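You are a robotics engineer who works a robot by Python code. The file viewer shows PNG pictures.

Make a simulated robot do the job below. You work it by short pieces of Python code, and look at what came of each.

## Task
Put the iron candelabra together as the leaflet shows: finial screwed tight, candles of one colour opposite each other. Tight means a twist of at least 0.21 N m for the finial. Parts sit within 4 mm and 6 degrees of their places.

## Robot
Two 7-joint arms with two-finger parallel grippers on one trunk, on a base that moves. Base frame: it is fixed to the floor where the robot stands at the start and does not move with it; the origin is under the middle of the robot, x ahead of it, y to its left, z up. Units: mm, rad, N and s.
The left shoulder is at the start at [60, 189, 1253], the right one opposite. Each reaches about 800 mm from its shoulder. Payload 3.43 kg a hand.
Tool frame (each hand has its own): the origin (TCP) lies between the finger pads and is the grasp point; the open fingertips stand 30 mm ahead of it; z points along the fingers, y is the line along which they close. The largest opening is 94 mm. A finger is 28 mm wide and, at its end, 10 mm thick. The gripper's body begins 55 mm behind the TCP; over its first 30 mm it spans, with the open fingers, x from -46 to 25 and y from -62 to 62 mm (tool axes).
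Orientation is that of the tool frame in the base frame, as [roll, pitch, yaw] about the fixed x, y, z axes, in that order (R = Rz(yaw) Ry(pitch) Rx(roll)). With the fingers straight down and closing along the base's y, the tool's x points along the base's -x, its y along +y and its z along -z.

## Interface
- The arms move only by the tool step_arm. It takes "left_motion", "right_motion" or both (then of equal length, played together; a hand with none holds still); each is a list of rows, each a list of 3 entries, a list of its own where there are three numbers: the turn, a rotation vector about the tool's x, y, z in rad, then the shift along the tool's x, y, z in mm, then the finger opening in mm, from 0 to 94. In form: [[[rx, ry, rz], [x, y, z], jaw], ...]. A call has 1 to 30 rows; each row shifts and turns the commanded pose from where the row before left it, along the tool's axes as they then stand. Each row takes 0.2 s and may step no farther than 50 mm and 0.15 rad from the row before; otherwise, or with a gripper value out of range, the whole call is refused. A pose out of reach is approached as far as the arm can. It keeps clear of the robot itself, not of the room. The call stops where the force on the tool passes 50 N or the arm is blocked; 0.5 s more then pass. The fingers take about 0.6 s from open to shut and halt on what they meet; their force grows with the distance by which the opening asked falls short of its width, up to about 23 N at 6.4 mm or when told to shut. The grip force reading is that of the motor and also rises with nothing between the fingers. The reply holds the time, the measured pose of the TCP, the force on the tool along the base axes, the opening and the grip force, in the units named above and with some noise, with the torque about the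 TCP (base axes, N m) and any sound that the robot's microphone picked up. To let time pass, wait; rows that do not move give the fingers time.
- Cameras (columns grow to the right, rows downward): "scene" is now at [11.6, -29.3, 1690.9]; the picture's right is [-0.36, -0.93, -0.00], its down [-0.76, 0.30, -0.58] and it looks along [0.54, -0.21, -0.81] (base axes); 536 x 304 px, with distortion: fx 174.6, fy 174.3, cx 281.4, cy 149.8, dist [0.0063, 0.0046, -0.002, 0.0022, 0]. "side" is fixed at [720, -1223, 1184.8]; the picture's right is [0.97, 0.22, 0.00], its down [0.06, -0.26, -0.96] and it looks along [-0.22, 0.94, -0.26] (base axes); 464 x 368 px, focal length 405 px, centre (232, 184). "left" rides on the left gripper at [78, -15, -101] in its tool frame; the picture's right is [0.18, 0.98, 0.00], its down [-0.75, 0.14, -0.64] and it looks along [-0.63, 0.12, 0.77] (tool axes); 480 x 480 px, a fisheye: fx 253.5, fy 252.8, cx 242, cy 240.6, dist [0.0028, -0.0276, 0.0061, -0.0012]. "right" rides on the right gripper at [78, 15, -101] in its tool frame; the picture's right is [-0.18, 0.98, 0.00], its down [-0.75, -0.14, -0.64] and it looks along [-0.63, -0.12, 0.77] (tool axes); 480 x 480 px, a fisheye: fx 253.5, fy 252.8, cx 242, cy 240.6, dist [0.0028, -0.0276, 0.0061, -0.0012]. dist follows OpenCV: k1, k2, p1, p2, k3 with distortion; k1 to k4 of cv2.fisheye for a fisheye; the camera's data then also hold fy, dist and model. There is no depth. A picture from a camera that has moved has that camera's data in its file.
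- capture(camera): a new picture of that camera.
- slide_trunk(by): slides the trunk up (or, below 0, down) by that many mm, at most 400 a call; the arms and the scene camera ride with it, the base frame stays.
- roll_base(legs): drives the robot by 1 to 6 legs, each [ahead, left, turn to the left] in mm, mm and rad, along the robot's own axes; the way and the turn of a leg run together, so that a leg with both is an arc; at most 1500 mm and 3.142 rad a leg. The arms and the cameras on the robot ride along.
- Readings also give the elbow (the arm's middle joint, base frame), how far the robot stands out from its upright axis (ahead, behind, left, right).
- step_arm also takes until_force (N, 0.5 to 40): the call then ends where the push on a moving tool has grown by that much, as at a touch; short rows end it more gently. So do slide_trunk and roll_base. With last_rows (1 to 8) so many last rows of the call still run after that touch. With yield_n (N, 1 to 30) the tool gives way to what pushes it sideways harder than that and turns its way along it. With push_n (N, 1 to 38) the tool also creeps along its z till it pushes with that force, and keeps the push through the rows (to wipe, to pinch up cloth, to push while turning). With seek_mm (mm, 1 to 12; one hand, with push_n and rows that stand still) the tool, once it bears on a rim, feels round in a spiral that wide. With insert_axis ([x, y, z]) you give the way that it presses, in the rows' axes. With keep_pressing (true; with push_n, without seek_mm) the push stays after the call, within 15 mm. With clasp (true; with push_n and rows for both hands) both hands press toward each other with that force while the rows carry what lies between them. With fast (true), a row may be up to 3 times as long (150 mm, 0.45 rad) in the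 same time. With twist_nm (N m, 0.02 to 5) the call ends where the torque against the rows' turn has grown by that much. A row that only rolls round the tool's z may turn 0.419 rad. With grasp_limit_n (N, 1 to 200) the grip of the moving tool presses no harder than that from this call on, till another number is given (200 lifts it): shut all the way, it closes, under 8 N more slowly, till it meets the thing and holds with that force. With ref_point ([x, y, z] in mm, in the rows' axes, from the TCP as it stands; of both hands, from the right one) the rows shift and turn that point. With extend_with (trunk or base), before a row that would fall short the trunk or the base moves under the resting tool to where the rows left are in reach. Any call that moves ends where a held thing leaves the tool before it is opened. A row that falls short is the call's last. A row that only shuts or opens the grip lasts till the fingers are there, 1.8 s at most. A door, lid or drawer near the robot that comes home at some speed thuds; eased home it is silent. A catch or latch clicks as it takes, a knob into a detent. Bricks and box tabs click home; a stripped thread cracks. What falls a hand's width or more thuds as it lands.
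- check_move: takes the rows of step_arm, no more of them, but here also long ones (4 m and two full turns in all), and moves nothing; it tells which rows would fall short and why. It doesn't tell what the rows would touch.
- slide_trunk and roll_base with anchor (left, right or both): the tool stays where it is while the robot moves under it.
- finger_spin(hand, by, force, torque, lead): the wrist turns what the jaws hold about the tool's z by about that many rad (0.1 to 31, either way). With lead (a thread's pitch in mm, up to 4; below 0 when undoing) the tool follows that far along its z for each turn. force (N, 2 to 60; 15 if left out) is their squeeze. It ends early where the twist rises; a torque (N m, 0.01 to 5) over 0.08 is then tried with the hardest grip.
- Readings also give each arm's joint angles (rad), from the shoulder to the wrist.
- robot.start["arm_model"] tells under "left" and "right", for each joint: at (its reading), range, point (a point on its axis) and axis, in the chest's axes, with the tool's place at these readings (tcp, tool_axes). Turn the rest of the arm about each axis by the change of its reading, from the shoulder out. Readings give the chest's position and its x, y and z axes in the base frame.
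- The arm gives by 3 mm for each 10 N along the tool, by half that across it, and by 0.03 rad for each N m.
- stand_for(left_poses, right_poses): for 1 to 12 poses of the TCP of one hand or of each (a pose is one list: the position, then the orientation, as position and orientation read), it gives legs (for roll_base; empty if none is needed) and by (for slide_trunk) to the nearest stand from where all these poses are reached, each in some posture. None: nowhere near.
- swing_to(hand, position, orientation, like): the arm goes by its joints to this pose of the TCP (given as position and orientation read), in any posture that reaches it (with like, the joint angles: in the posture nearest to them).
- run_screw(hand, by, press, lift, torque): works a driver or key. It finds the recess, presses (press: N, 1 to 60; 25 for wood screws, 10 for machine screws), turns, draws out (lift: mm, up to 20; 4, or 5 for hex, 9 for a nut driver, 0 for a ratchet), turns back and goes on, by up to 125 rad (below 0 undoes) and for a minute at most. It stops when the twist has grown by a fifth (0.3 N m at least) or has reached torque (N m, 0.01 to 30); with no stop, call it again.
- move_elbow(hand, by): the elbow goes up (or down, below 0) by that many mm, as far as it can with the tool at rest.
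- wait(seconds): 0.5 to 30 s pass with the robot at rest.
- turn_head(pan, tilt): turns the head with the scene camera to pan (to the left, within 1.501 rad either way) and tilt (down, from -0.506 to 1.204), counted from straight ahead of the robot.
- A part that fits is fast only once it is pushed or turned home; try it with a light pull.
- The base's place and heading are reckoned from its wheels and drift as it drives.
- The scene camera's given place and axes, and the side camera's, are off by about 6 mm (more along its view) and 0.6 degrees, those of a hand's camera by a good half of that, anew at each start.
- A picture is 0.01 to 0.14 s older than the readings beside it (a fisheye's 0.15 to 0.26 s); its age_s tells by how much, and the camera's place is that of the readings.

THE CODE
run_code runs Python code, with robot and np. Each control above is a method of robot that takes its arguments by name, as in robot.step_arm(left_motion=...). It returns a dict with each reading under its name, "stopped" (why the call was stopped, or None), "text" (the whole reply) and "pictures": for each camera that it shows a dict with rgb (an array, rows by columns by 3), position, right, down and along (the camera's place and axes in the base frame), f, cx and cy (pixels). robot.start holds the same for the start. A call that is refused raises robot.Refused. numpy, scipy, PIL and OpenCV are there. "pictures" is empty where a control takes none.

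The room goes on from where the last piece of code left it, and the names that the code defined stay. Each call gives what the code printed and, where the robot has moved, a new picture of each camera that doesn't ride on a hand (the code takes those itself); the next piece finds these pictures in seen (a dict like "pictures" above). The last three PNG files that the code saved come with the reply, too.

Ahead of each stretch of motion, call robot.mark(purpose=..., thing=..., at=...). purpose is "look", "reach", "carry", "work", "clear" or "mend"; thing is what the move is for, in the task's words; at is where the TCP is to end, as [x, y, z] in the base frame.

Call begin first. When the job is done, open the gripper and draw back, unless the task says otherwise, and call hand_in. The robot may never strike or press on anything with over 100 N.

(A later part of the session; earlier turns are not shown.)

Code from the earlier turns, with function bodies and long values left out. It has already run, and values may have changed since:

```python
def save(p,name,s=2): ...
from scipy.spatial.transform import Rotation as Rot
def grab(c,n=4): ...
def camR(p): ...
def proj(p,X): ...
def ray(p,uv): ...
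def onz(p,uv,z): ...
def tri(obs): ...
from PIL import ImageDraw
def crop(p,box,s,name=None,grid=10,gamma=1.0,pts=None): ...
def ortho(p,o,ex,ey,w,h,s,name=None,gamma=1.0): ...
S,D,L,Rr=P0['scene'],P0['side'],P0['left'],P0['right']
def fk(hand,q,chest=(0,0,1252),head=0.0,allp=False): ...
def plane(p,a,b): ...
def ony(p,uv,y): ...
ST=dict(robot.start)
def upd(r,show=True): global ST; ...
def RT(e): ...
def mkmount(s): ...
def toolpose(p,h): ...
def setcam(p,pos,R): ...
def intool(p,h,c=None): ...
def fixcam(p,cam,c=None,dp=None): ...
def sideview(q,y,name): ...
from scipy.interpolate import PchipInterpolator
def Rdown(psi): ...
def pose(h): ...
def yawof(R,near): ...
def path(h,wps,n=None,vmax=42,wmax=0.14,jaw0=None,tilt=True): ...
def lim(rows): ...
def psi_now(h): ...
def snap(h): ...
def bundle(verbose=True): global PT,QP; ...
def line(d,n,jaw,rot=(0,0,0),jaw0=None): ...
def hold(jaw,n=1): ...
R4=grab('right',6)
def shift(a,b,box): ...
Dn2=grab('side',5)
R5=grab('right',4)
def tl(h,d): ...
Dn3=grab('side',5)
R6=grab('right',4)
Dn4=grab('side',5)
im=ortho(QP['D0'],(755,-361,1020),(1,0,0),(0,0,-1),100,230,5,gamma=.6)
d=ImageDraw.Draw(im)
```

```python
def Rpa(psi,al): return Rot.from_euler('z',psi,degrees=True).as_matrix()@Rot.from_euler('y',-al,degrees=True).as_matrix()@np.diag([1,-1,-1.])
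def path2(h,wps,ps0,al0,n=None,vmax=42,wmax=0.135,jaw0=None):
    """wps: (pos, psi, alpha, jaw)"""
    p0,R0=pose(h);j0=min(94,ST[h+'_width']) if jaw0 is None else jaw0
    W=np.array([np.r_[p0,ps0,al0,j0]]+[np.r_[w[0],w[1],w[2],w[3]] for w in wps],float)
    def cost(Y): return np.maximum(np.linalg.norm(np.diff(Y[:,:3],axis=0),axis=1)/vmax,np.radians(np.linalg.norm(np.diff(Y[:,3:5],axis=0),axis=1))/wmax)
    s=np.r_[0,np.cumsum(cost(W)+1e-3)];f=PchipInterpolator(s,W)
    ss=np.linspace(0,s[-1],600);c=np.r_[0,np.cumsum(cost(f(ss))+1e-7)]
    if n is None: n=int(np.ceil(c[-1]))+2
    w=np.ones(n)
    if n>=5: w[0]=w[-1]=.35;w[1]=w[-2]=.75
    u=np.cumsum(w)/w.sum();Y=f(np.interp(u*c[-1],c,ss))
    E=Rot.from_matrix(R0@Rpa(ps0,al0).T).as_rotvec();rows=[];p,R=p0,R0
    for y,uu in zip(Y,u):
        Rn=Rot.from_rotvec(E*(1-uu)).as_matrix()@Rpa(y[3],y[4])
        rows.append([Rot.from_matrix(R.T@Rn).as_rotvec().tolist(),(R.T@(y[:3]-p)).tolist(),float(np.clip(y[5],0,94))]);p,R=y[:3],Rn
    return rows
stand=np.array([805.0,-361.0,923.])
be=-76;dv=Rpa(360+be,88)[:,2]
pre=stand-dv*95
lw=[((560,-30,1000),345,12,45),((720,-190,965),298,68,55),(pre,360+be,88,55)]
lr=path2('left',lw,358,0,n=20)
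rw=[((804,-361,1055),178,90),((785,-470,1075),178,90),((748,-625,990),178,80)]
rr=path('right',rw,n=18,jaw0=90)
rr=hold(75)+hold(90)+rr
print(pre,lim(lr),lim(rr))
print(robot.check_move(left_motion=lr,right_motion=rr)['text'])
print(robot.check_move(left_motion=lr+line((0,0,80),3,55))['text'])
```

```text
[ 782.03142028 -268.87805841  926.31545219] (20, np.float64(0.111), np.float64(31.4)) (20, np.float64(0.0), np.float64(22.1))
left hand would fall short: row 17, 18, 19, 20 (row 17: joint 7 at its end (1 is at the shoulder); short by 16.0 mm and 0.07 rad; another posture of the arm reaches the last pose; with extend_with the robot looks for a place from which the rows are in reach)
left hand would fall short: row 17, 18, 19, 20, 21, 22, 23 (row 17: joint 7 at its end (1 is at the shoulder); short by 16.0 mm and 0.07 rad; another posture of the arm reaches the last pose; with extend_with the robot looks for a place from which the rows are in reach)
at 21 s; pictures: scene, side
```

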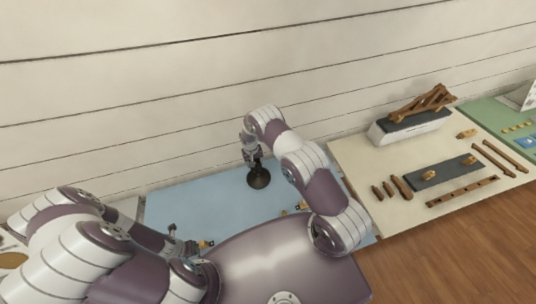

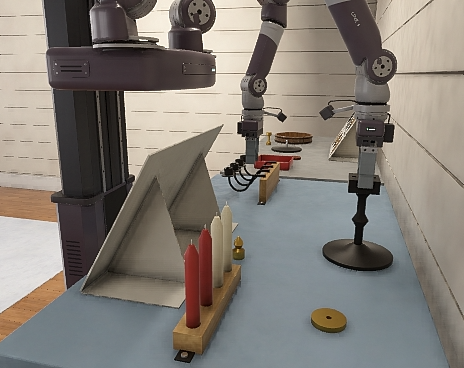

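```python
from scipy.spatial import cKDTree
def boxpts(x,y,z,s=5):
    g=[np.linspace(a,b,max(2,int((b-a)/s)+2)) for a,b in(x,y,z)];X=np.stack(np.meshgrid(*g,indexing='ij'),-1)
    m=np.zeros(X.shape[:3],bool);m[[0,-1]]=1;m[:,[0,-1]]=1;m[:,:,[0,-1]]=1;return X[m]
def revpts(c,prof,s=4):
    out=[]
    for (r0,z0),(r1,z1) in zip(prof[:-1],prof[1:]):
        for t in np.linspace(0,1,int(np.hypot(r1-r0,z1-z0)/s)+2):
            r=r0+t*(r1-r0);a=np.linspace(0,2*np.pi,max(4,int(2*np.pi*r/s)),endpoint=False)
            out.append(np.c_[c[0]+r*np.cos(a),c[1]+r*np.sin(a),np.full(len(a),z0+t*(z1-z0))])
    return np.vstack(out)
def quad(a,b,c,d,s=5):
    a,b,c,d=map(np.array,(a,b,c,d));u,v=np.meshgrid(np.linspace(0,1,int(np.linalg.norm(b-a)/s)+2),np.linspace(0,1,int(np.linalg.norm(d-a)/s)+2));u=u.reshape(-1,1);v=v.reshape(-1,1)
    return a*(1-u)*(1-v)+b*u*(1-v)+c*u*v+d*(1-u)*v
def Rz(a): return Rot.from_euler('z',a,degrees=True).as_matrix()
def standpts(c,th=-2.5):
    return np.vstack([revpts(c,[(75,801),(75,807),(30,818),(9,830),(9,871),(17,884),(9,898),(9,936),(19,953)]),revpts(c,[(4,978),(4,1010),(0,1010)]),boxpts((-31,31),(-31,31),(953,978.5),3)@Rz(th).T+[c[0],c[1],0]])
def armpts(peg,psi):
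    # peg: top of the hole; psi: direction from cup to peg
    rod=np.array([(-20,2),(-28,0),(-36,-11),(-44,-27),(-52,-40),(-62,-50),(-80,-53),(-95,-49),(-110,-35),(-116,-8)],float)
    t=np.linspace(0,9,60);r=np.c_[np.interp(t,range(10),rod[:,0]),np.zeros(60),np.interp(t,range(10),rod[:,1])]
    X=np.vstack([r+o for o in([0,3,0],[0,-3,0],[0,0,3],[0,0,-3])]+[boxpts((-20,4),(-5.5,5.5),(0,5),3),revpts((-116,0),[(0,-7),(24,-5),(14,-3),(14,18),(10,18)])])
    return X@Rz(psi).T+peg
def candlepts(c,ztop): return revpts(c,[(11,ztop-135),(11,ztop-15),(4,ztop),(0,ztop+8)])
OB={'leaflet':np.vstack([quad((330,-224,801),(316,-644,801),(457,-649,1063),(469,-229,1064))]+[quad((330,y,801),(505,y,801),(440,y,1010),(439,y,1010)) for y in(-300,-578)]),
    'wall':quad((925,-900,801),(965,200,801),(965,200,1400),(925,-900,1400),8)+[-4,0,0],
    'stand':standpts((805,-361)),'finial':revpts((553,-431),[(15,801),(15,820),(10,830),(10,845),(0,850)]),
    'rack':boxpts((530,563),(-35,243),(801,878))}
for i in range(4):
    OB['c%d'%(i+1)]=candlepts(PT['c%d'%(i+1)],955);OB['arm%d'%(i+1)]=armpts(np.r_[PT['tab%d'%(i+1)][:2]-[4,0],878],-2)
def handpts(h,w):
    s=-1 if h=='left' else 1
    d={'fing':np.vstack([boxpts((-14,14),(w/2,w/2+10),(3,30),4),boxpts((-14,14),(w/2-2.3,w/2+16),(-55,3),4)])}
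    d['fing']=np.vstack([d['fing'],d['fing']*[1,-1,1]])
    d['body']=boxpts((-46,25),(-62,62),(-115,-55),6)
    d['wrist']=revpts((0,0),[(48,-115),(48,-245),(0,-250)],7)
    d['cam']=np.vstack([boxpts((72,105),(15*s-24,15*s+24),(-130,-96),6),boxpts((30,90),(8*s-10,8*s+10),(-150,-115),6)])
    return d
def rollout(h,rows,start=None):
    p,R=pose(h) if start is None else start;out=[]
    for rv,t,j in rows:
        p=p+R@np.array(t);R=R@Rot.from_rotvec(rv).as_matrix();out.append((p,R,j))
    return out
def clear(h,rows,held=None,skip=(),thr=45,start=None):
    T={k:cKDTree(v) for k,v in OB.items() if k not in skip};best={}
    for i,(p,R,j) in enumerate(rollout(h,rows,start)):
        hp=handpts(h,j)
        if held is not None: hp['held']=held
        for a,X in hp.items():
            X=X@R.T+p;c=X.mean(0);rad=np.linalg.norm(X-c,axis=1).max()
            ds={k:t.query(X,distance_upper_bound=thr)[0].min() for k,t in T.items() if t.query(c)[0]<rad+thr};ds['table']=X[:,2].min()-801
            for k,d in ds.items():
                if d<thr and d<best.get((a,k),(1e9,))[0]: best[(a,k)]=(round(float(d)),i+1)
    print('clear',h,best)
be=75;dv=Rpa(180+be,-84)[:,2]
grip=np.array([805,-361,922.])-dv*15
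pre=grip-dv*65
rw=[((745,-365,1003),180,-6,88),((735,-410,985),208,-42,65),((765,-440,945),240,-72,52),(pre,180+be,-84,50)]
rr=hold(88)+path2('right',rw,178,0,jaw0=88)
print(pre,grip,lim(rr));clear('right',rr+line((0,0,65),4,50))
print(robot.check_move(right_motion=rr+line((0,0,65),4,50))['text'])
```

```text
[ 784.40790342 -437.85075068  930.36227706] [ 801.13898189 -375.40951575  923.56792695] (19, np.float64(0.13), np.float64(30.3))
clear right {('fing', 'stand'): (10, 3), ('body', 'stand'): (28, 23), ('cam', 'c1'): (44, 13), ('cam', 'table'): (28, 23)}
right hand would fall short: row 8, 9, 10, 11, 12, 13, 14, 15, 16, 17, 18, 19 (row 8: joint 3, 5 at its end (1 is at the shoulder); short by 10.0 mm and 0.14 rad; another posture of the arm reaches the last pose; with extend_with the robot looks for a place from which the rows are in reach)
at 21 s; pictures: scene, side
```

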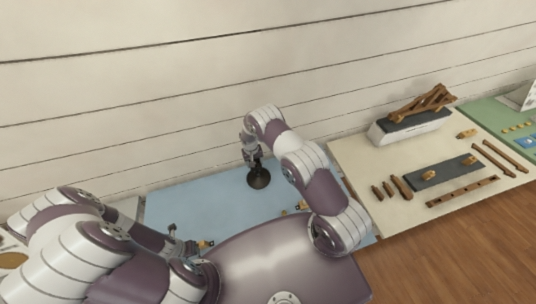

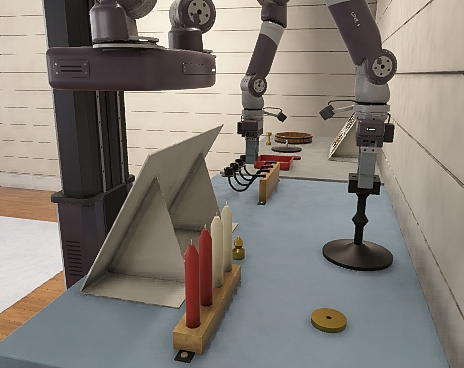

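```python
rw=[((755,-366,1005),188,0,88),((740,-384,1003),195.7,-18,75),((738,-386,990),195.7,-48,60),((752,-428,955),225,-70,52),(pre,180+be,-84,50)]
rr=hold(88)+path2('right',rw,178,0,jaw0=88)
print(lim(rr));clear('right',rr+line((0,0,65),4,50))
print(robot.check_move(right_motion=rr+line((0,0,65),4,50))['text'])
```

```text
(21, np.float64(0.126), np.float64(28.5))
clear right {('fing', 'stand'): (10, 3), ('body', 'stand'): (28, 25), ('wrist', 'c1'): (40, 15), ('wrist', 'c2'): (33, 16), ('cam', 'table'): (28, 25)}
every row is in reach
at 21 s; pictures: scene, side
```

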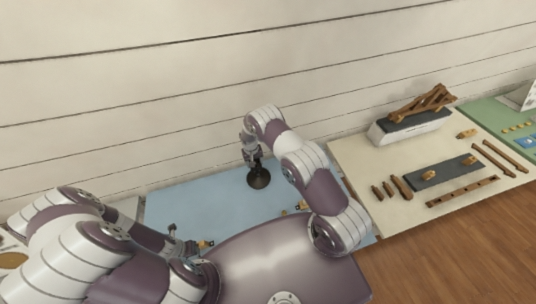

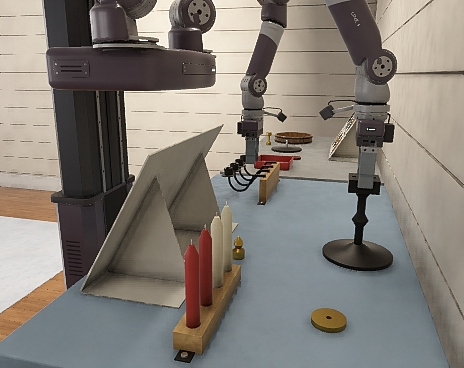

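```python
rw=[((755,-366,1005),188,0,88),((740,-384,1003),195.7,-18,75),((740,-386,995),195.7,-48,60),((764,-424,965),225,-70,52),(pre,180+be,-84,50)]
rr=hold(88)+path2('right',rw,178,0,jaw0=88)
clear('right',rr)
robot.mark(purpose='mend',thing='candelabra stand',at=grip.round().tolist())
r=upd(robot.step_arm(right_motion=rr[:13]))
print(np.round(fk('right',ST['right_joint angles'],chest=(292,-303,1340),head=.006,allp=True)))
```

```text
clear right {('fing', 'stand'): (4, 16), ('body', 'stand'): (43, 1), ('cam', 'table'): (35, 21)}
t 24.5 stopped: None
left [502.0, 2.6, 949.2] [3.141, 0.004, -0.037] F [0.4, -0.3, 0.4] T [0.01, 0.02, 0.03] w 35.6 0.1 q [0.656, 0.635, 1.011, 1.843, -0.002, -0.344, 2.447] el [545.1, 37.4, 1422.4]
right [752.5, -407.3, 977.6] [-3.139, 1.072, -2.643] F [-0.1, 0.2, 0.5] T [-0.02, 0.02, 0.0] w 54.8 0.0 q [0.012, 0.826, 1.176, 1.286, -0.475, -1.206, -0.077] el [598.4, -493.4, 1348.8]
chest [292.7, -302.8, 1339.4] [289.5, -306.1, 0.008] {"right joints allow a turn about the tool's z of": [3.142, -2.967]}
[[ 353. -490. 1241.]
 [ 353. -490. 1341.]
 [ 469. -491. 1448.]
 [ 599. -492. 1350.]
 [ 621. -492. 1260.]
 [ 594. -492. 1078.]
 [ 648. -462. 1045.]
 [ 752. -405.  981.]]
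at 25 s; pictures: scene, side
```

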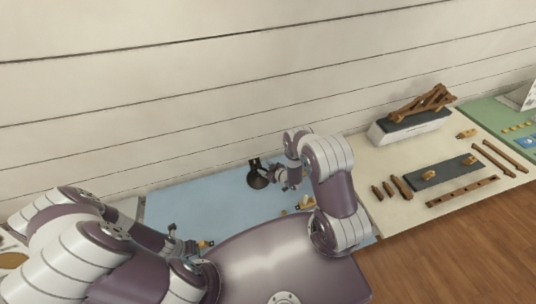

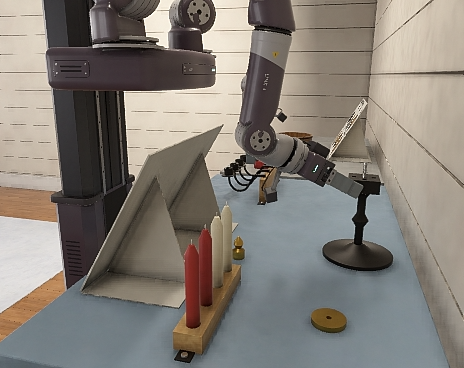

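```python
rw=[((762,-437,952),230,-73,50),(pre,180+be,-84,50)]
rr=path2('right',rw,208.5,-61.4)
print(lim(rr));clear('right',rr);print(robot.check_move(right_motion=rr)['text'])
```

```text
(9, np.float64(0.126), np.float64(12.9))
clear right {('fing', 'stand'): (6, 1), ('wrist', 'c2'): (37, 4), ('cam', 'table'): (35, 9)}
every row is in reach
at 25 s; pictures: scene, side
```

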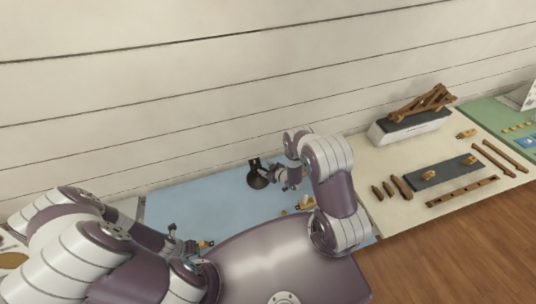

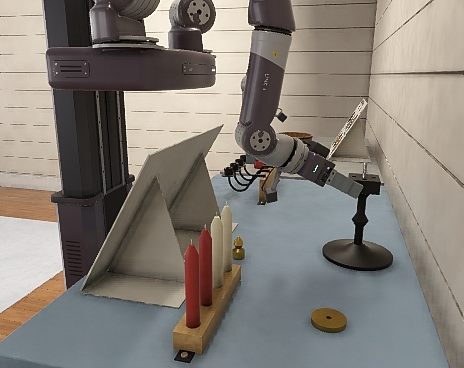

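```python
r=upd(robot.step_arm(right_motion=rr))
R7=grab('right',3);q=fixcam(R7,'right')
pts=[[805,-361,z] for z in(830,884,922,936,953)]+[PT['hubNR'],PT['hubFR'],PT['hubNR']-[0,0,25],PT['hubFR']-[0,0,25]]
crop(R7,(100,20,400,320),4,'a.png',gamma=.6,pts=proj(q,pts),grid=20)
P,Rt=q['tool'];print(P.round(1),(Rt.T@(np.array([805,-361,922])-P)).round(1))
```

```text
t 27.5 stopped: None
left [501.9, 2.3, 949.4] [3.141, 0.002, -0.037] F [-1.3, 0.0, 1.6] T [-0.01, -0.01, -0.02] w 35.6 0.1 q [0.656, 0.634, 1.011, 1.843, -0.002, -0.344, 2.447] el [548.6, 39.2, 1420.9]
right [783.0, -437.0, 931.4] [3.103, 1.466, -1.869] F [0.3, 0.0, -0.7] T [0.01, 0.03, -0.02] w 50.6 0.1 q [0.365, 1.763, 0.452, 0.503, -1.707, -1.518, 0.424] el [597.8, -583.0, 1185.1]
chest [292.9, -303.2, 1339.4] [289.5, -306.1, 0.008] {"right joints allow a turn about the tool's z of": [2.618, -3.491]}
[ 784.2 -436.9  933.2] [ 3.  -0.6 79.4]
at 28 s; pictures: scene, side, a.png
```

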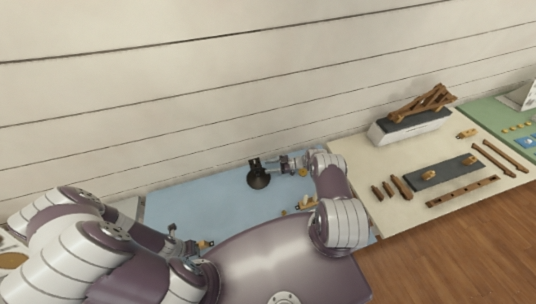

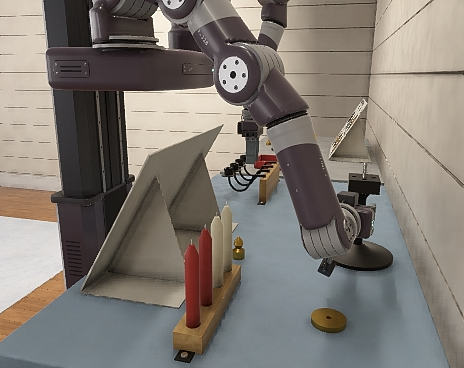

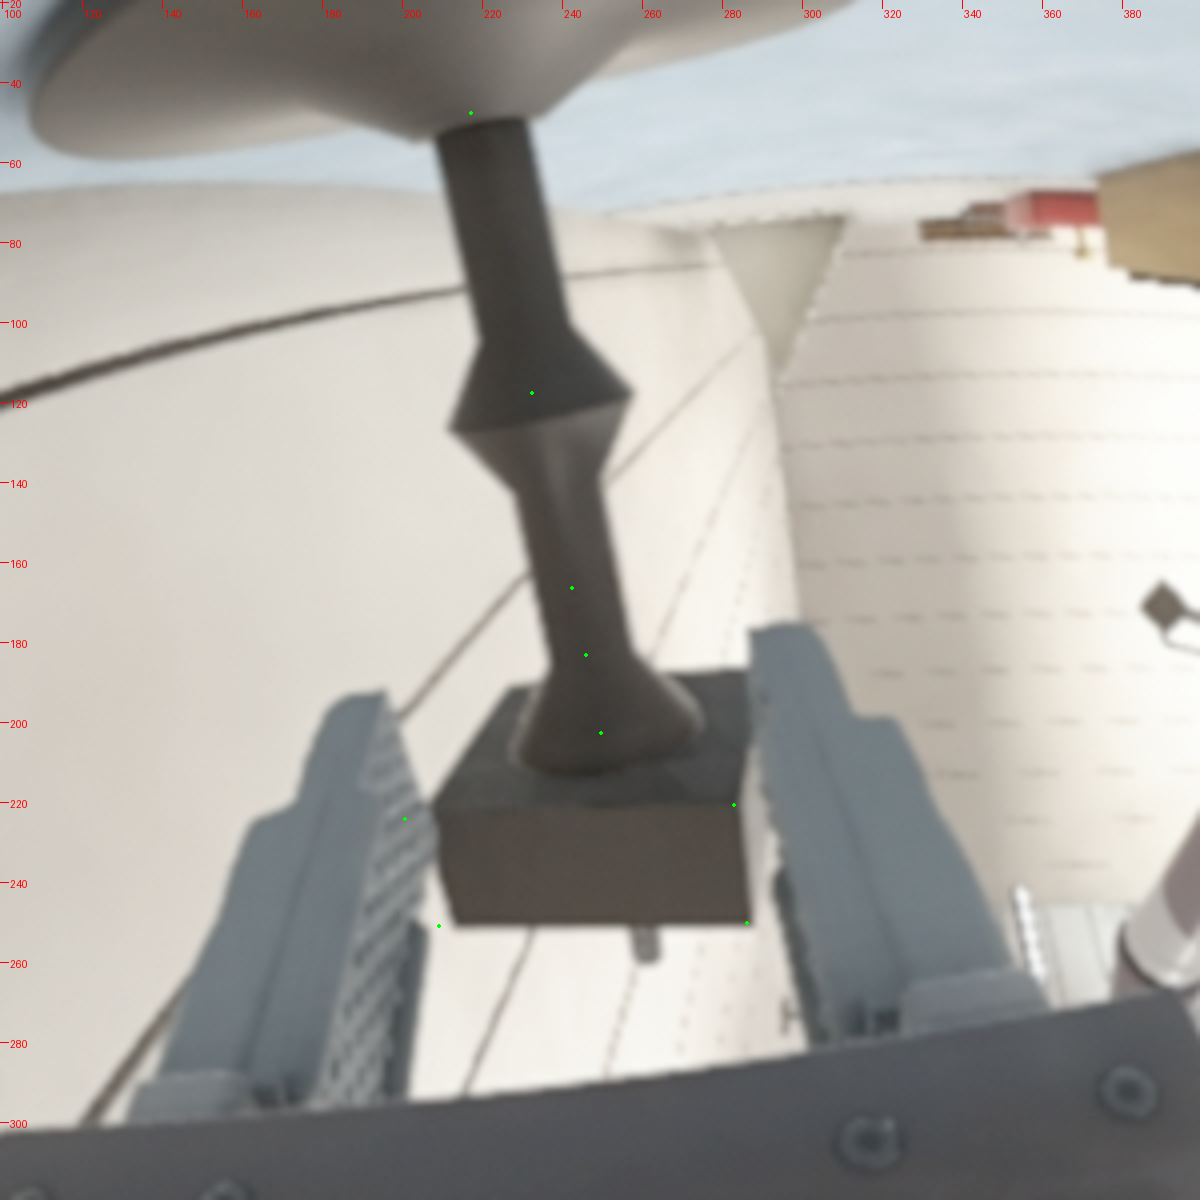

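```python
r=upd(robot.step_arm(right_motion=line((1.0,0.7,63),5,36,jaw0=50)+hold(0)))
R8=grab('right',3);crop(R8,(100,20,400,320),3,'a.png',gamma=.6,grid=20)
Dn5=grab('side',4)
if 12<ST['right_width']<24:
    robot.mark(purpose='carry',thing='candelabra stand',at=[701,-290,923])
    r=upd(robot.step_arm(right_motion=line(tl('right',(0,0,22)),5,0)))
    R9=grab('right',3);crop(R9,(100,20,400,320),3,'b.png',gamma=.6,grid=20)
    Dn6=grab('side',4);crop(Dn6,(290,140,420,290),6,'c.png',gamma=.7)
```

```text
t 29.9 stopped: None
left [502.2, 2.5, 949.2] [3.141, 0.004, -0.037] F [-0.4, 1.0, 0.0] T [0.01, -0.03, -0.02] w 35.6 0.1 q [0.658, 0.634, 1.011, 1.845, -0.002, -0.346, 2.445] el [547.2, 41.5, 1424.9]
right [800.4, -374.8, 923.9] [3.137, 1.461, -1.831] F [-2.1, 0.6, -1.8] T [-0.18, -0.01, 0.01] w 17.8 23.0 q [0.211, 1.808, 0.424, 0.482, -1.569, -1.452, 0.431] el [602.8, -542.8, 1176.8]
chest [293.1, -302.7, 1338.1] [289.5, -306.1, 0.008] {"right joints allow a turn about the tool's z of": [2.618, -3.491]}
t 31.4 stopped: None
left [503.1, 3.0, 949.2] [3.141, 0.004, -0.037] F [0.3, -1.7, -0.1] T [-0.01, 0.0, 0.01] w 35.6 0.1 q [0.661, 0.63, 1.012, 1.847, -0.003, -0.349, 2.443] el [547.4, 39.4, 1421.5]
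right [798.7, -376.7, 945.4] [3.13, 1.45, -1.843] F [-0.3, 0.5, -26.1] T [-0.5, 0.1, 0.03] w 17.8 23.0 q [0.211, 1.63, 0.543, 0.595, -1.566, -1.44, 0.374] el [616.8, -547.5, 1212.5]
chest [295.5, -302.9, 1339.0] [289.5, -306.1, 0.008] {"right joints allow a turn about the tool's z of": [2.618, -3.491]}
at 31 s; pictures: scene, side, a.png, b.png, c.png
```

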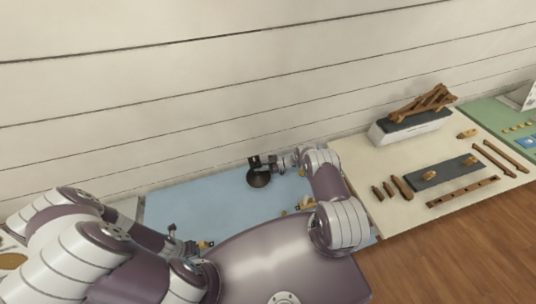

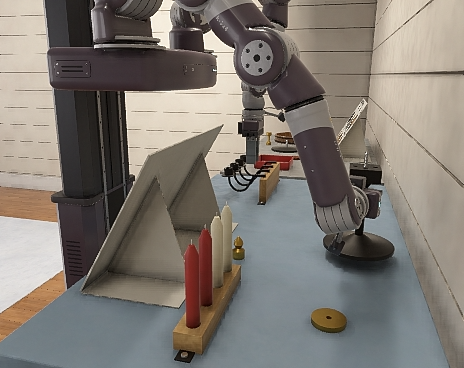

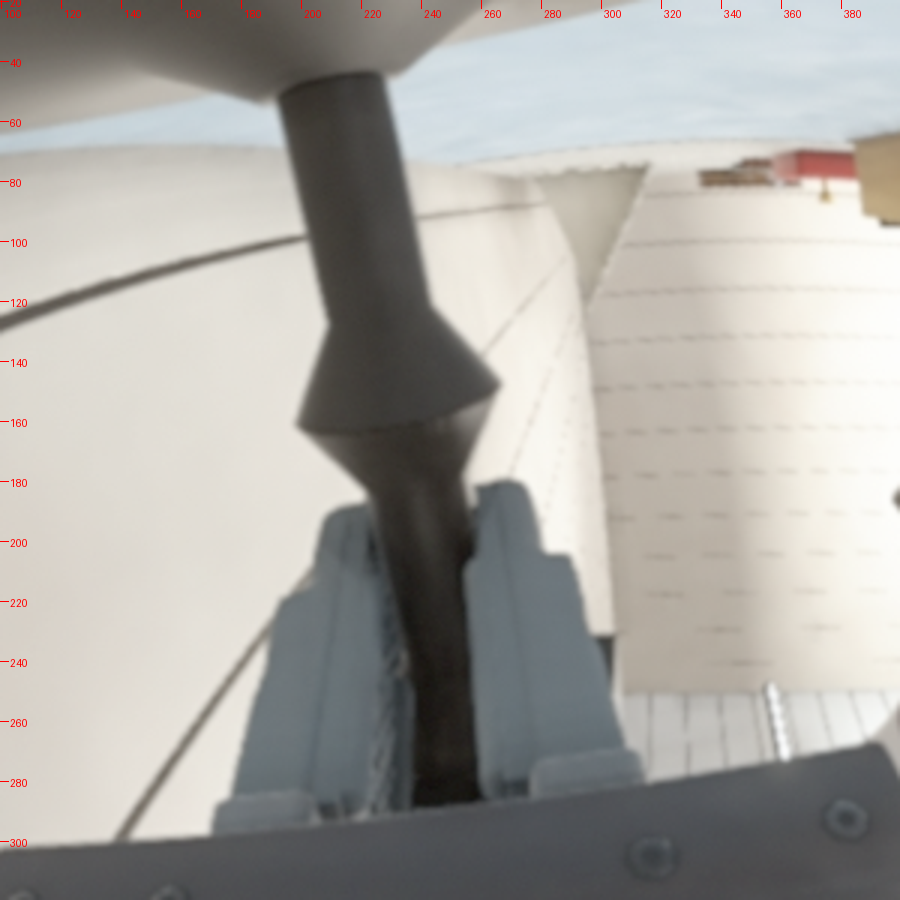

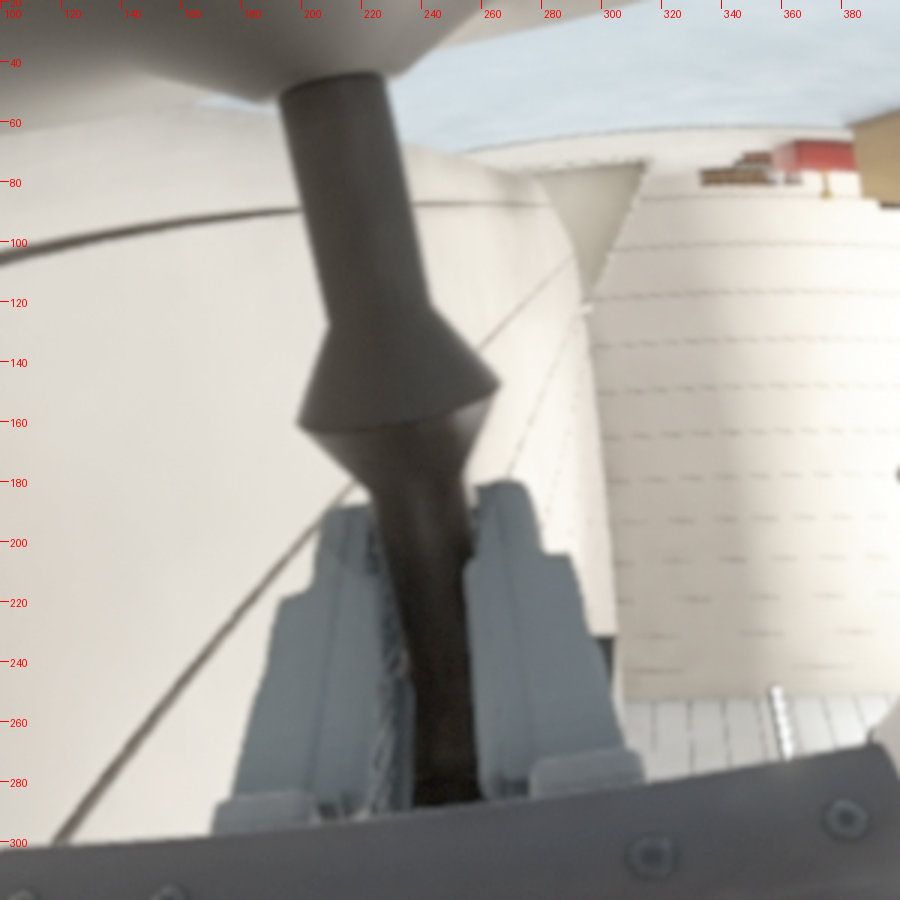

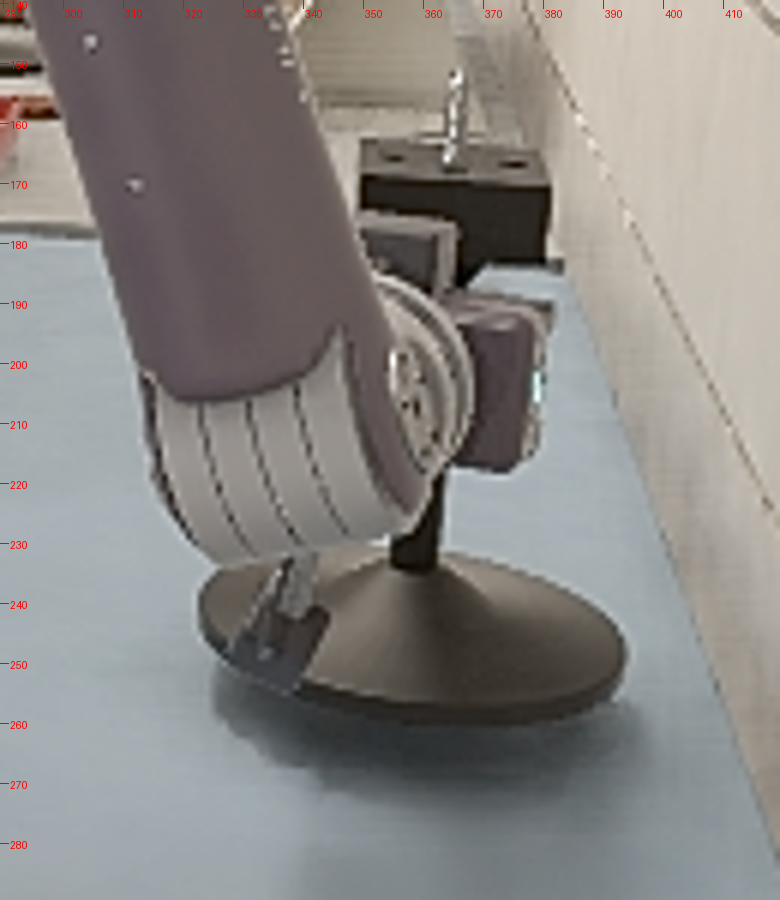

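```python
rows=line(tl('right',(-100,86,0)),9,0)
rows[-2][1]=(np.array(rows[-2][1])+tl('right',(0,0,-4))).tolist();rows[-1][1]=(np.array(rows[-1][1])+tl('right',(0,0,-6))).tolist()
clear('right',[[a,b,18] for a,b,c in rows],skip=('stand',),held=(OB['stand']+[0,0,21]-pose('right')[0])@pose('right')[1])
print(robot.check_move(right_motion=rows)['text'])
r=upd(robot.step_arm(right_motion=rows))
r=upd(robot.step_arm(right_motion=[[[0,0,0],tl('right',(0,0,-2)).tolist(),0]]*9,until_force=18))
```

```text
clear right {('held', 'table'): (11, 9), ('wrist', 'c1'): (37, 9), ('cam', 'table'): (42, 9)}
every row is in reach
t 33.7 stopped: None
left [502.3, 3.9, 948.7] [3.141, 0.004, -0.037] F [0.3, -0.7, -0.1] T [-0.04, 0.02, 0.0] w 35.6 0.0 q [0.66, 0.632, 1.012, 1.845, -0.003, -0.347, 2.445] el [547.4, 39.4, 1421.5]
right [699.3, -291.5, 936.8] [3.141, 1.46, -1.83] F [-0.2, 0.0, -26.5] T [-0.48, 0.12, -0.04] w 17.8 23.4 q [-0.007, 1.431, 0.864, 0.826, -1.302, -1.454, 0.017] el [605.6, -486.1, 1230.3]
chest [295.2, -302.4, 1339.2] [289.5, -306.1, 0.008] {"right joints allow a turn about the tool's z of": [3.142, -3.316]}
t 36.3 stopped: stopped in row 9 (right hand): the force on the tool changed by as much as was asked; the commanded pose now lies on the row's line, as far along as the tool got
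left [502.2, 4.0, 948.5] [3.139, 0.004, -0.037] F [0.5, 0.2, -0.2] T [0.0, 0.0, 0.03] w 35.6 0.0 q [0.66, 0.634, 1.012, 1.845, -0.003, -0.347, 2.445] el [545.7, 40.4, 1419.3]
right [700.7, -289.6, 923.0] [3.14, 1.463, -1.833] F [2.2, 1.2, -19.2] T [-0.2, 0.02, 0.07] w 17.8 23.1 q [-0.007, 1.506, 0.826, 0.773, -1.304, -1.457, 0.031] el [600.0, -487.1, 1215.3]
chest [294.8, -302.2, 1339.1] [289.6, -306.1, 0.008] {"right joints allow a turn about the tool's z of": [2.967, -3.316], 'stopped in row 9 (right hand)': "the force on the tool changed by as much as was asked; the commanded pose now lies on the row's line, as far along as the tool got"}
at 36 s; pictures: scene, side
```

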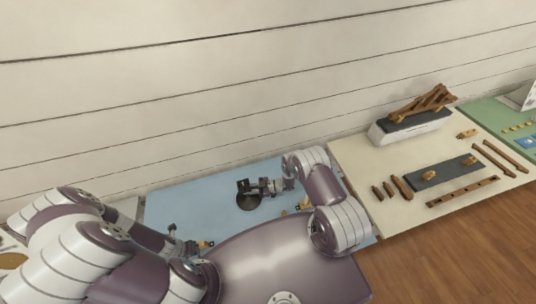

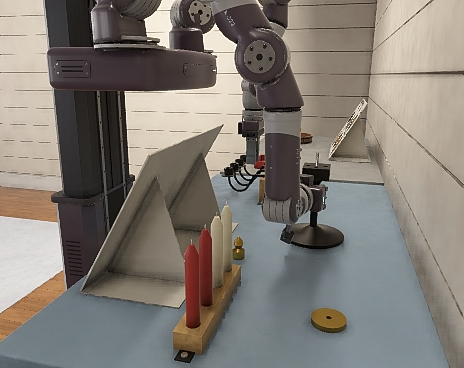

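```python
SC=np.array([704.5,-275.])
OB['stand']=standpts(SC)
rw=[((694,-345,926),260,-83,50),((712,-415,980),238,-67,55),((760,-540,1015),185,-48,65),((768,-600,1010),165.5,-28,72),((746,-630,965),161,0,76)]
rr=[[[0,0,0],tl('right',(0,0,-2.5)).tolist(),0]]+hold(46)
st0=rollout('right',rr)[-1]
sv=ST;ST=dict(ST);ST['right_position']=st0[0].tolist()
rr2=path2('right',rw,255,-84,jaw0=46);ST=sv
print(lim(rr+rr2));clear('right',rr2,start=st0[:2]);print(robot.check_move(right_motion=rr+rr2)['text'])
```

```text
(24, np.float64(0.132), np.float64(38.0))
clear right {('fing', 'stand'): (14, 1), ('body', 'stand'): (43, 1), ('wrist', 'c1'): (33, 1), ('cam', 'table'): (26, 1), ('wrist', 'c2'): (41, 3), ('cam', 'c1'): (24, 7)}
every row is in reach
at 36 s; pictures: scene, side
```

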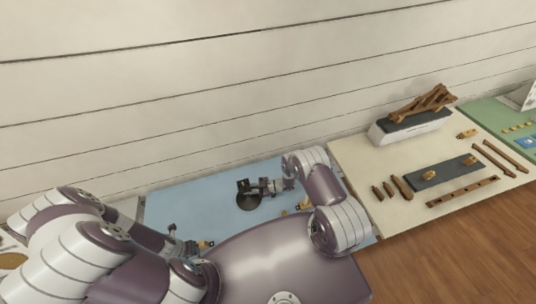

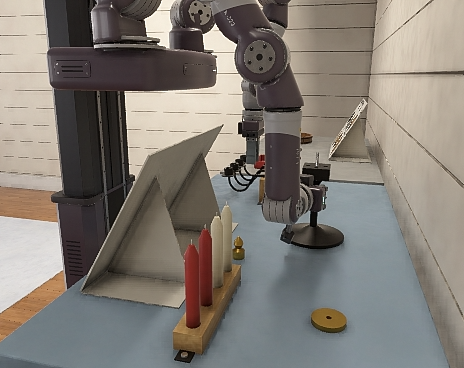

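```python
rw=[((698,-345,926),262,-83,50),((732,-415,985),238,-67,55),((765,-540,1020),185,-48,65),((768,-600,1010),165.5,-28,72),((746,-630,965),161,0,76)]
sv=ST;ST=dict(ST);ST['right_position']=st0[0].tolist()
rr2=path2('right',rw,255,-84,jaw0=46);ST=sv
clear('right',rr2,start=st0[:2]);c=robot.check_move(right_motion=rr+rr2)['text'];print(c)
if c.startswith('every'):
    robot.mark(purpose='clear',thing='candelabra stand',at=[746,-630,965])
    r=upd(robot.step_arm(right_motion=rr+rr2))
    R10=grab('right',5);save(R10,'a.png');L3=grab('left',8);D3=grab('side',8)
    crop(D3,(270,135,360,260),8,'b.png',gamma=.55)
    crop(L3,(195,95,315,290),6,'c.png',gamma=.55)
```

```text
clear right {('fing', 'stand'): (13, 1), ('body', 'stand'): (43, 1), ('wrist', 'c1'): (36, 1), ('cam', 'table'): (26, 1), ('cam', 'c1'): (43, 8)}
every row is in reach
t 42.4 stopped: None
left [501.4, 3.2, 949.0] [3.141, 0.002, -0.037] F [-0.7, -0.2, 0.7] T [0.03, 0.02, 0.01] w 35.6 0.1 q [0.656, 0.634, 1.011, 1.843, -0.002, -0.344, 2.447] el [548.6, 41.3, 1421.6]
right [744.3, -631.7, 962.3] [3.136, 0.003, 2.809] F [-0.6, 0.8, 0.0] T [-0.01, -0.04, 0.03] w 75.6 0.0 q [0.351, 0.894, 0.663, 1.204, 0.016, 0.379, -0.03] el [616.8, -590.4, 1406.9]
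chest [291.9, -302.6, 1339.7] [289.5, -306.1, 0.008] {"right joints allow a turn about the tool's z of": [2.967, -2.967]}
at 42 s; pictures: scene, side, a.png, b.png, c.png
```

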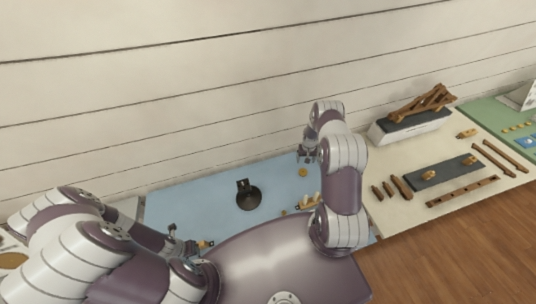

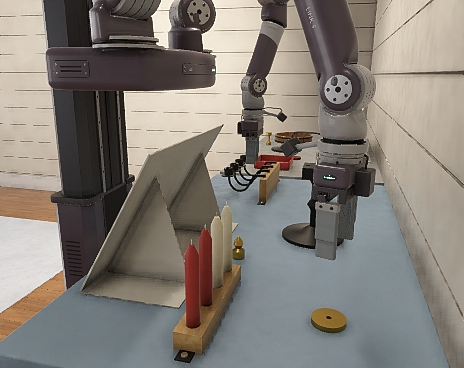

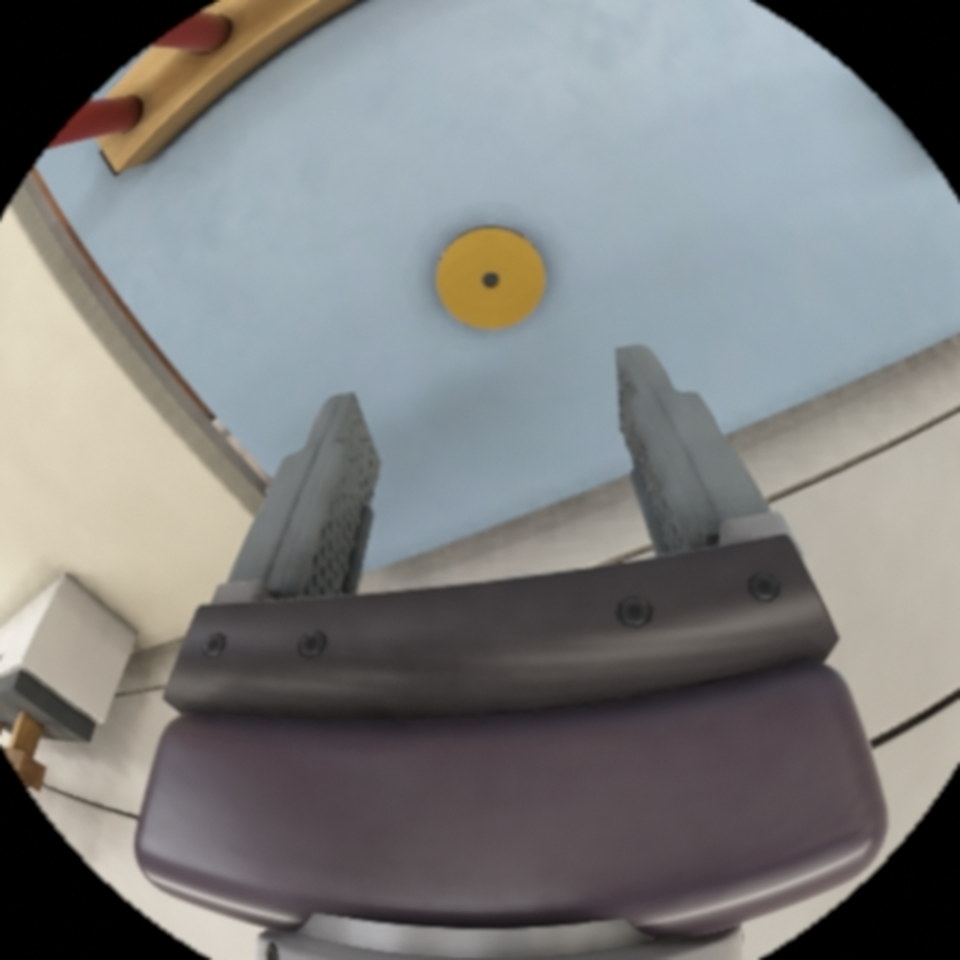

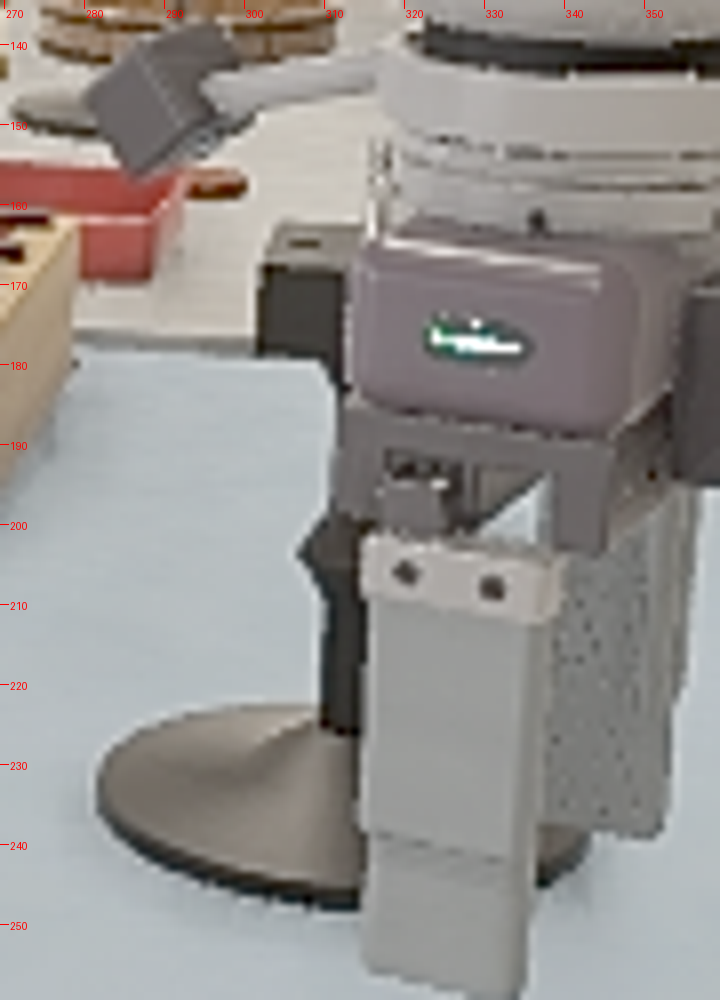

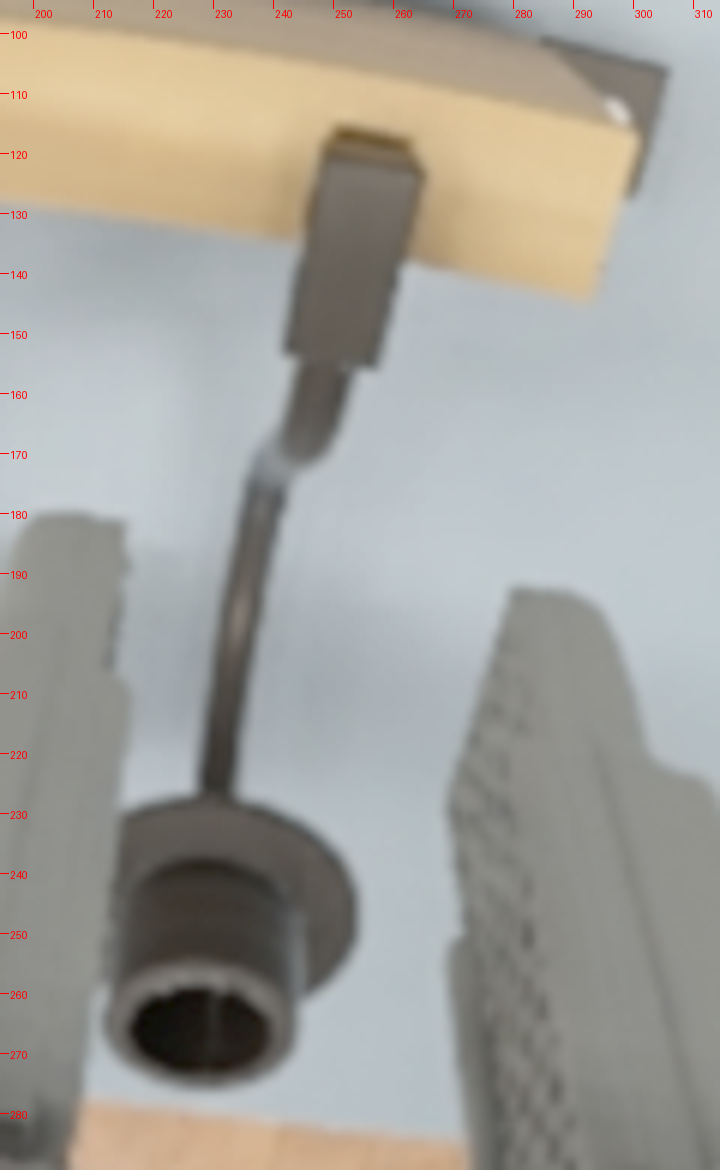

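```python
robot.mark(purpose='reach',thing='candelabra arm 1',at=[505,1,889])
r=upd(robot.step_arm(left_motion=line((3,0.5,59.5),5,20,jaw0=36)))
L4=grab('left',8);q=intool(L4,'left')
pts=[[40.6,s*5.6,7] for s in(1,-1)]+[[16.6,s*5.6,7] for s in(1,-1)]+[[13.4,s*ST['left_width']/2,29.7] for s in(1,-1)]
crop(L4,(190,100,330,310),5,'a.png',gamma=.55,pts=proj(q,pts))
```

```text
t 44.7 stopped: None
left [503.6, 3.7, 890.0] [-3.141, 0.002, -0.037] F [-0.4, -0.4, 1.0] T [-0.02, 0.0, 0.03] w 19.9 0.0 q [0.649, 0.864, 1.028, 1.627, 0.0, -0.377, 2.452] el [554.8, 44.3, 1359.5]
right [744.0, -631.4, 962.5] [3.136, 0.003, 2.809] F [1.1, -0.5, -0.4] T [-0.02, 0.03, 0.01] w 75.6 0.1 q [0.351, 0.892, 0.665, 1.206, 0.017, 0.377, -0.03] el [616.3, -588.7, 1409.5]
chest [292.0, -302.6, 1339.7] [289.5, -306.1, 0.008] {"left joints allow a turn about the tool's z of": [5.411, -0.524]}
at 45 s; pictures: scene, side, a.png
```

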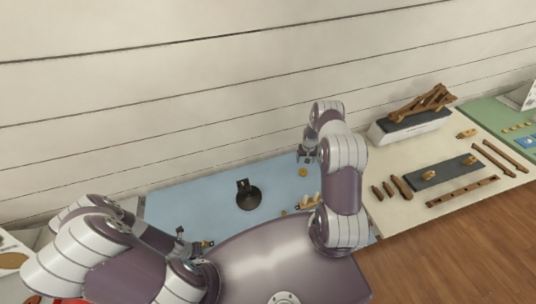

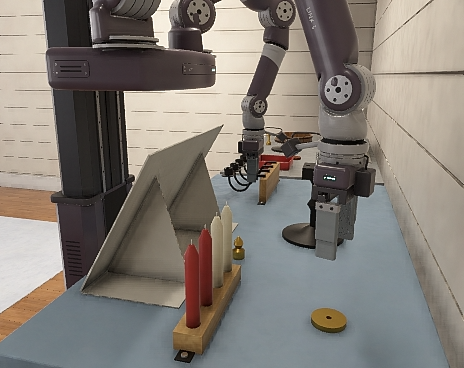

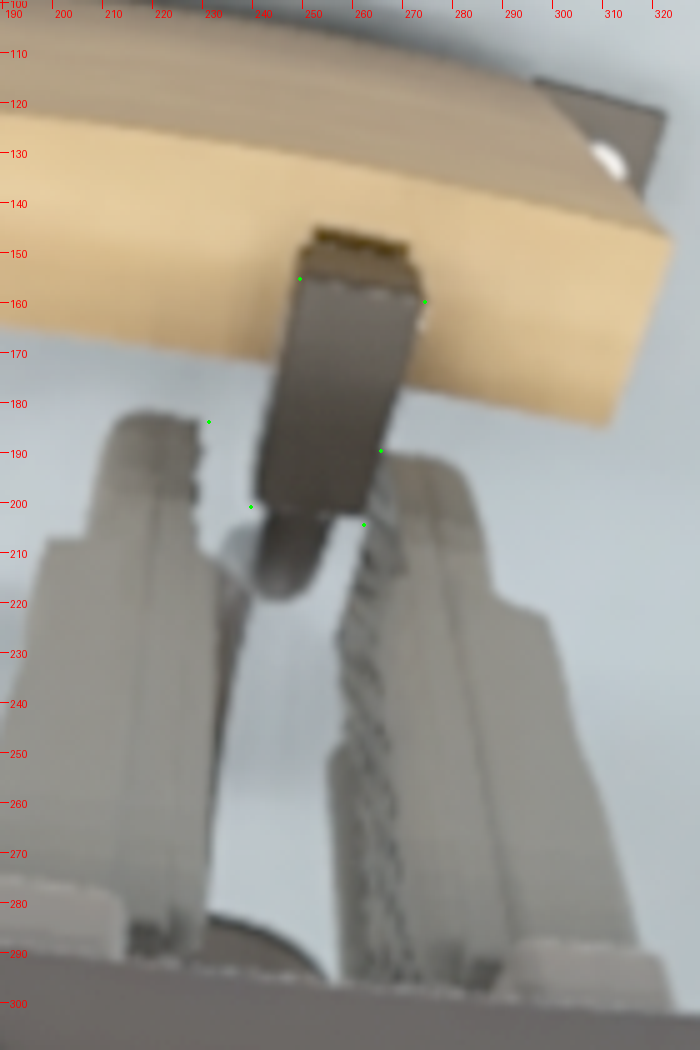

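```python
r=upd(robot.step_arm(left_motion=[[[0,0,0],[0.3,0.3,0.5],12]]+hold(0)))
L5=grab('left',6)
robot.mark(purpose='carry',thing='candelabra arm 1',at=[707,-218,990])
r=upd(robot.step_arm(left_motion=[[[0,0,0],[0,0,-4],0]]*9,until_force=14))
L6=grab('left',8)
crop(L5,(190,100,330,310),5,'a.png',gamma=.55);crop(L6,(190,80,330,310),5,'b.png',gamma=.55)
D4=grab('side',6);crop(D4,(210,125,290,215),10,'c.png',gamma=.6)
```

```text
t 45.7 stopped: None
left [504.3, 2.8, 889.5] [3.14, 0.005, -0.035] F [-2.6, 0.5, 0.0] T [0.0, 0.07, 0.03] w 7.3 23.2 q [0.644, 0.867, 1.028, 1.625, 0.005, -0.374, 2.454] el [556.6, 43.2, 1353.3]
right [743.8, -631.2, 962.7] [3.136, 0.003, 2.809] F [-0.8, 0.0, 0.4] T [0.01, 0.0, 0.0] w 75.6 0.1 q [0.351, 0.892, 0.663, 1.206, 0.016, 0.377, -0.028] el [616.8, -587.4, 1407.5]
chest [291.5, -302.5, 1339.7] [289.5, -306.1, 0.008] {"left joints allow a turn about the tool's z of": [5.411, -0.524]}
t 47.9 stopped: None
left [503.6, 4.6, 923.8] [3.141, 0.002, -0.037] F [-0.1, -0.8, -1.3] T [-0.02, -0.07, 0.04] w 7.3 22.7 q [0.648, 0.728, 1.021, 1.751, 0.0, -0.358, 2.454] el [550.3, 40.3, 1395.3]
right [744.1, -631.4, 962.5] [3.136, 0.003, 2.809] F [0.3, -0.3, -0.1] T [-0.01, 0.01, 0.0] w 75.6 0.1 q [0.351, 0.892, 0.665, 1.206, 0.016, 0.377, -0.028] el [616.8, -587.4, 1407.5]
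chest [292.1, -302.6, 1339.7] [289.6, -306.1, 0.008] {"left joints allow a turn about the tool's z of": [5.411, -0.524]}
at 48 s; pictures: scene, side, a.png, b.png, c.png
```

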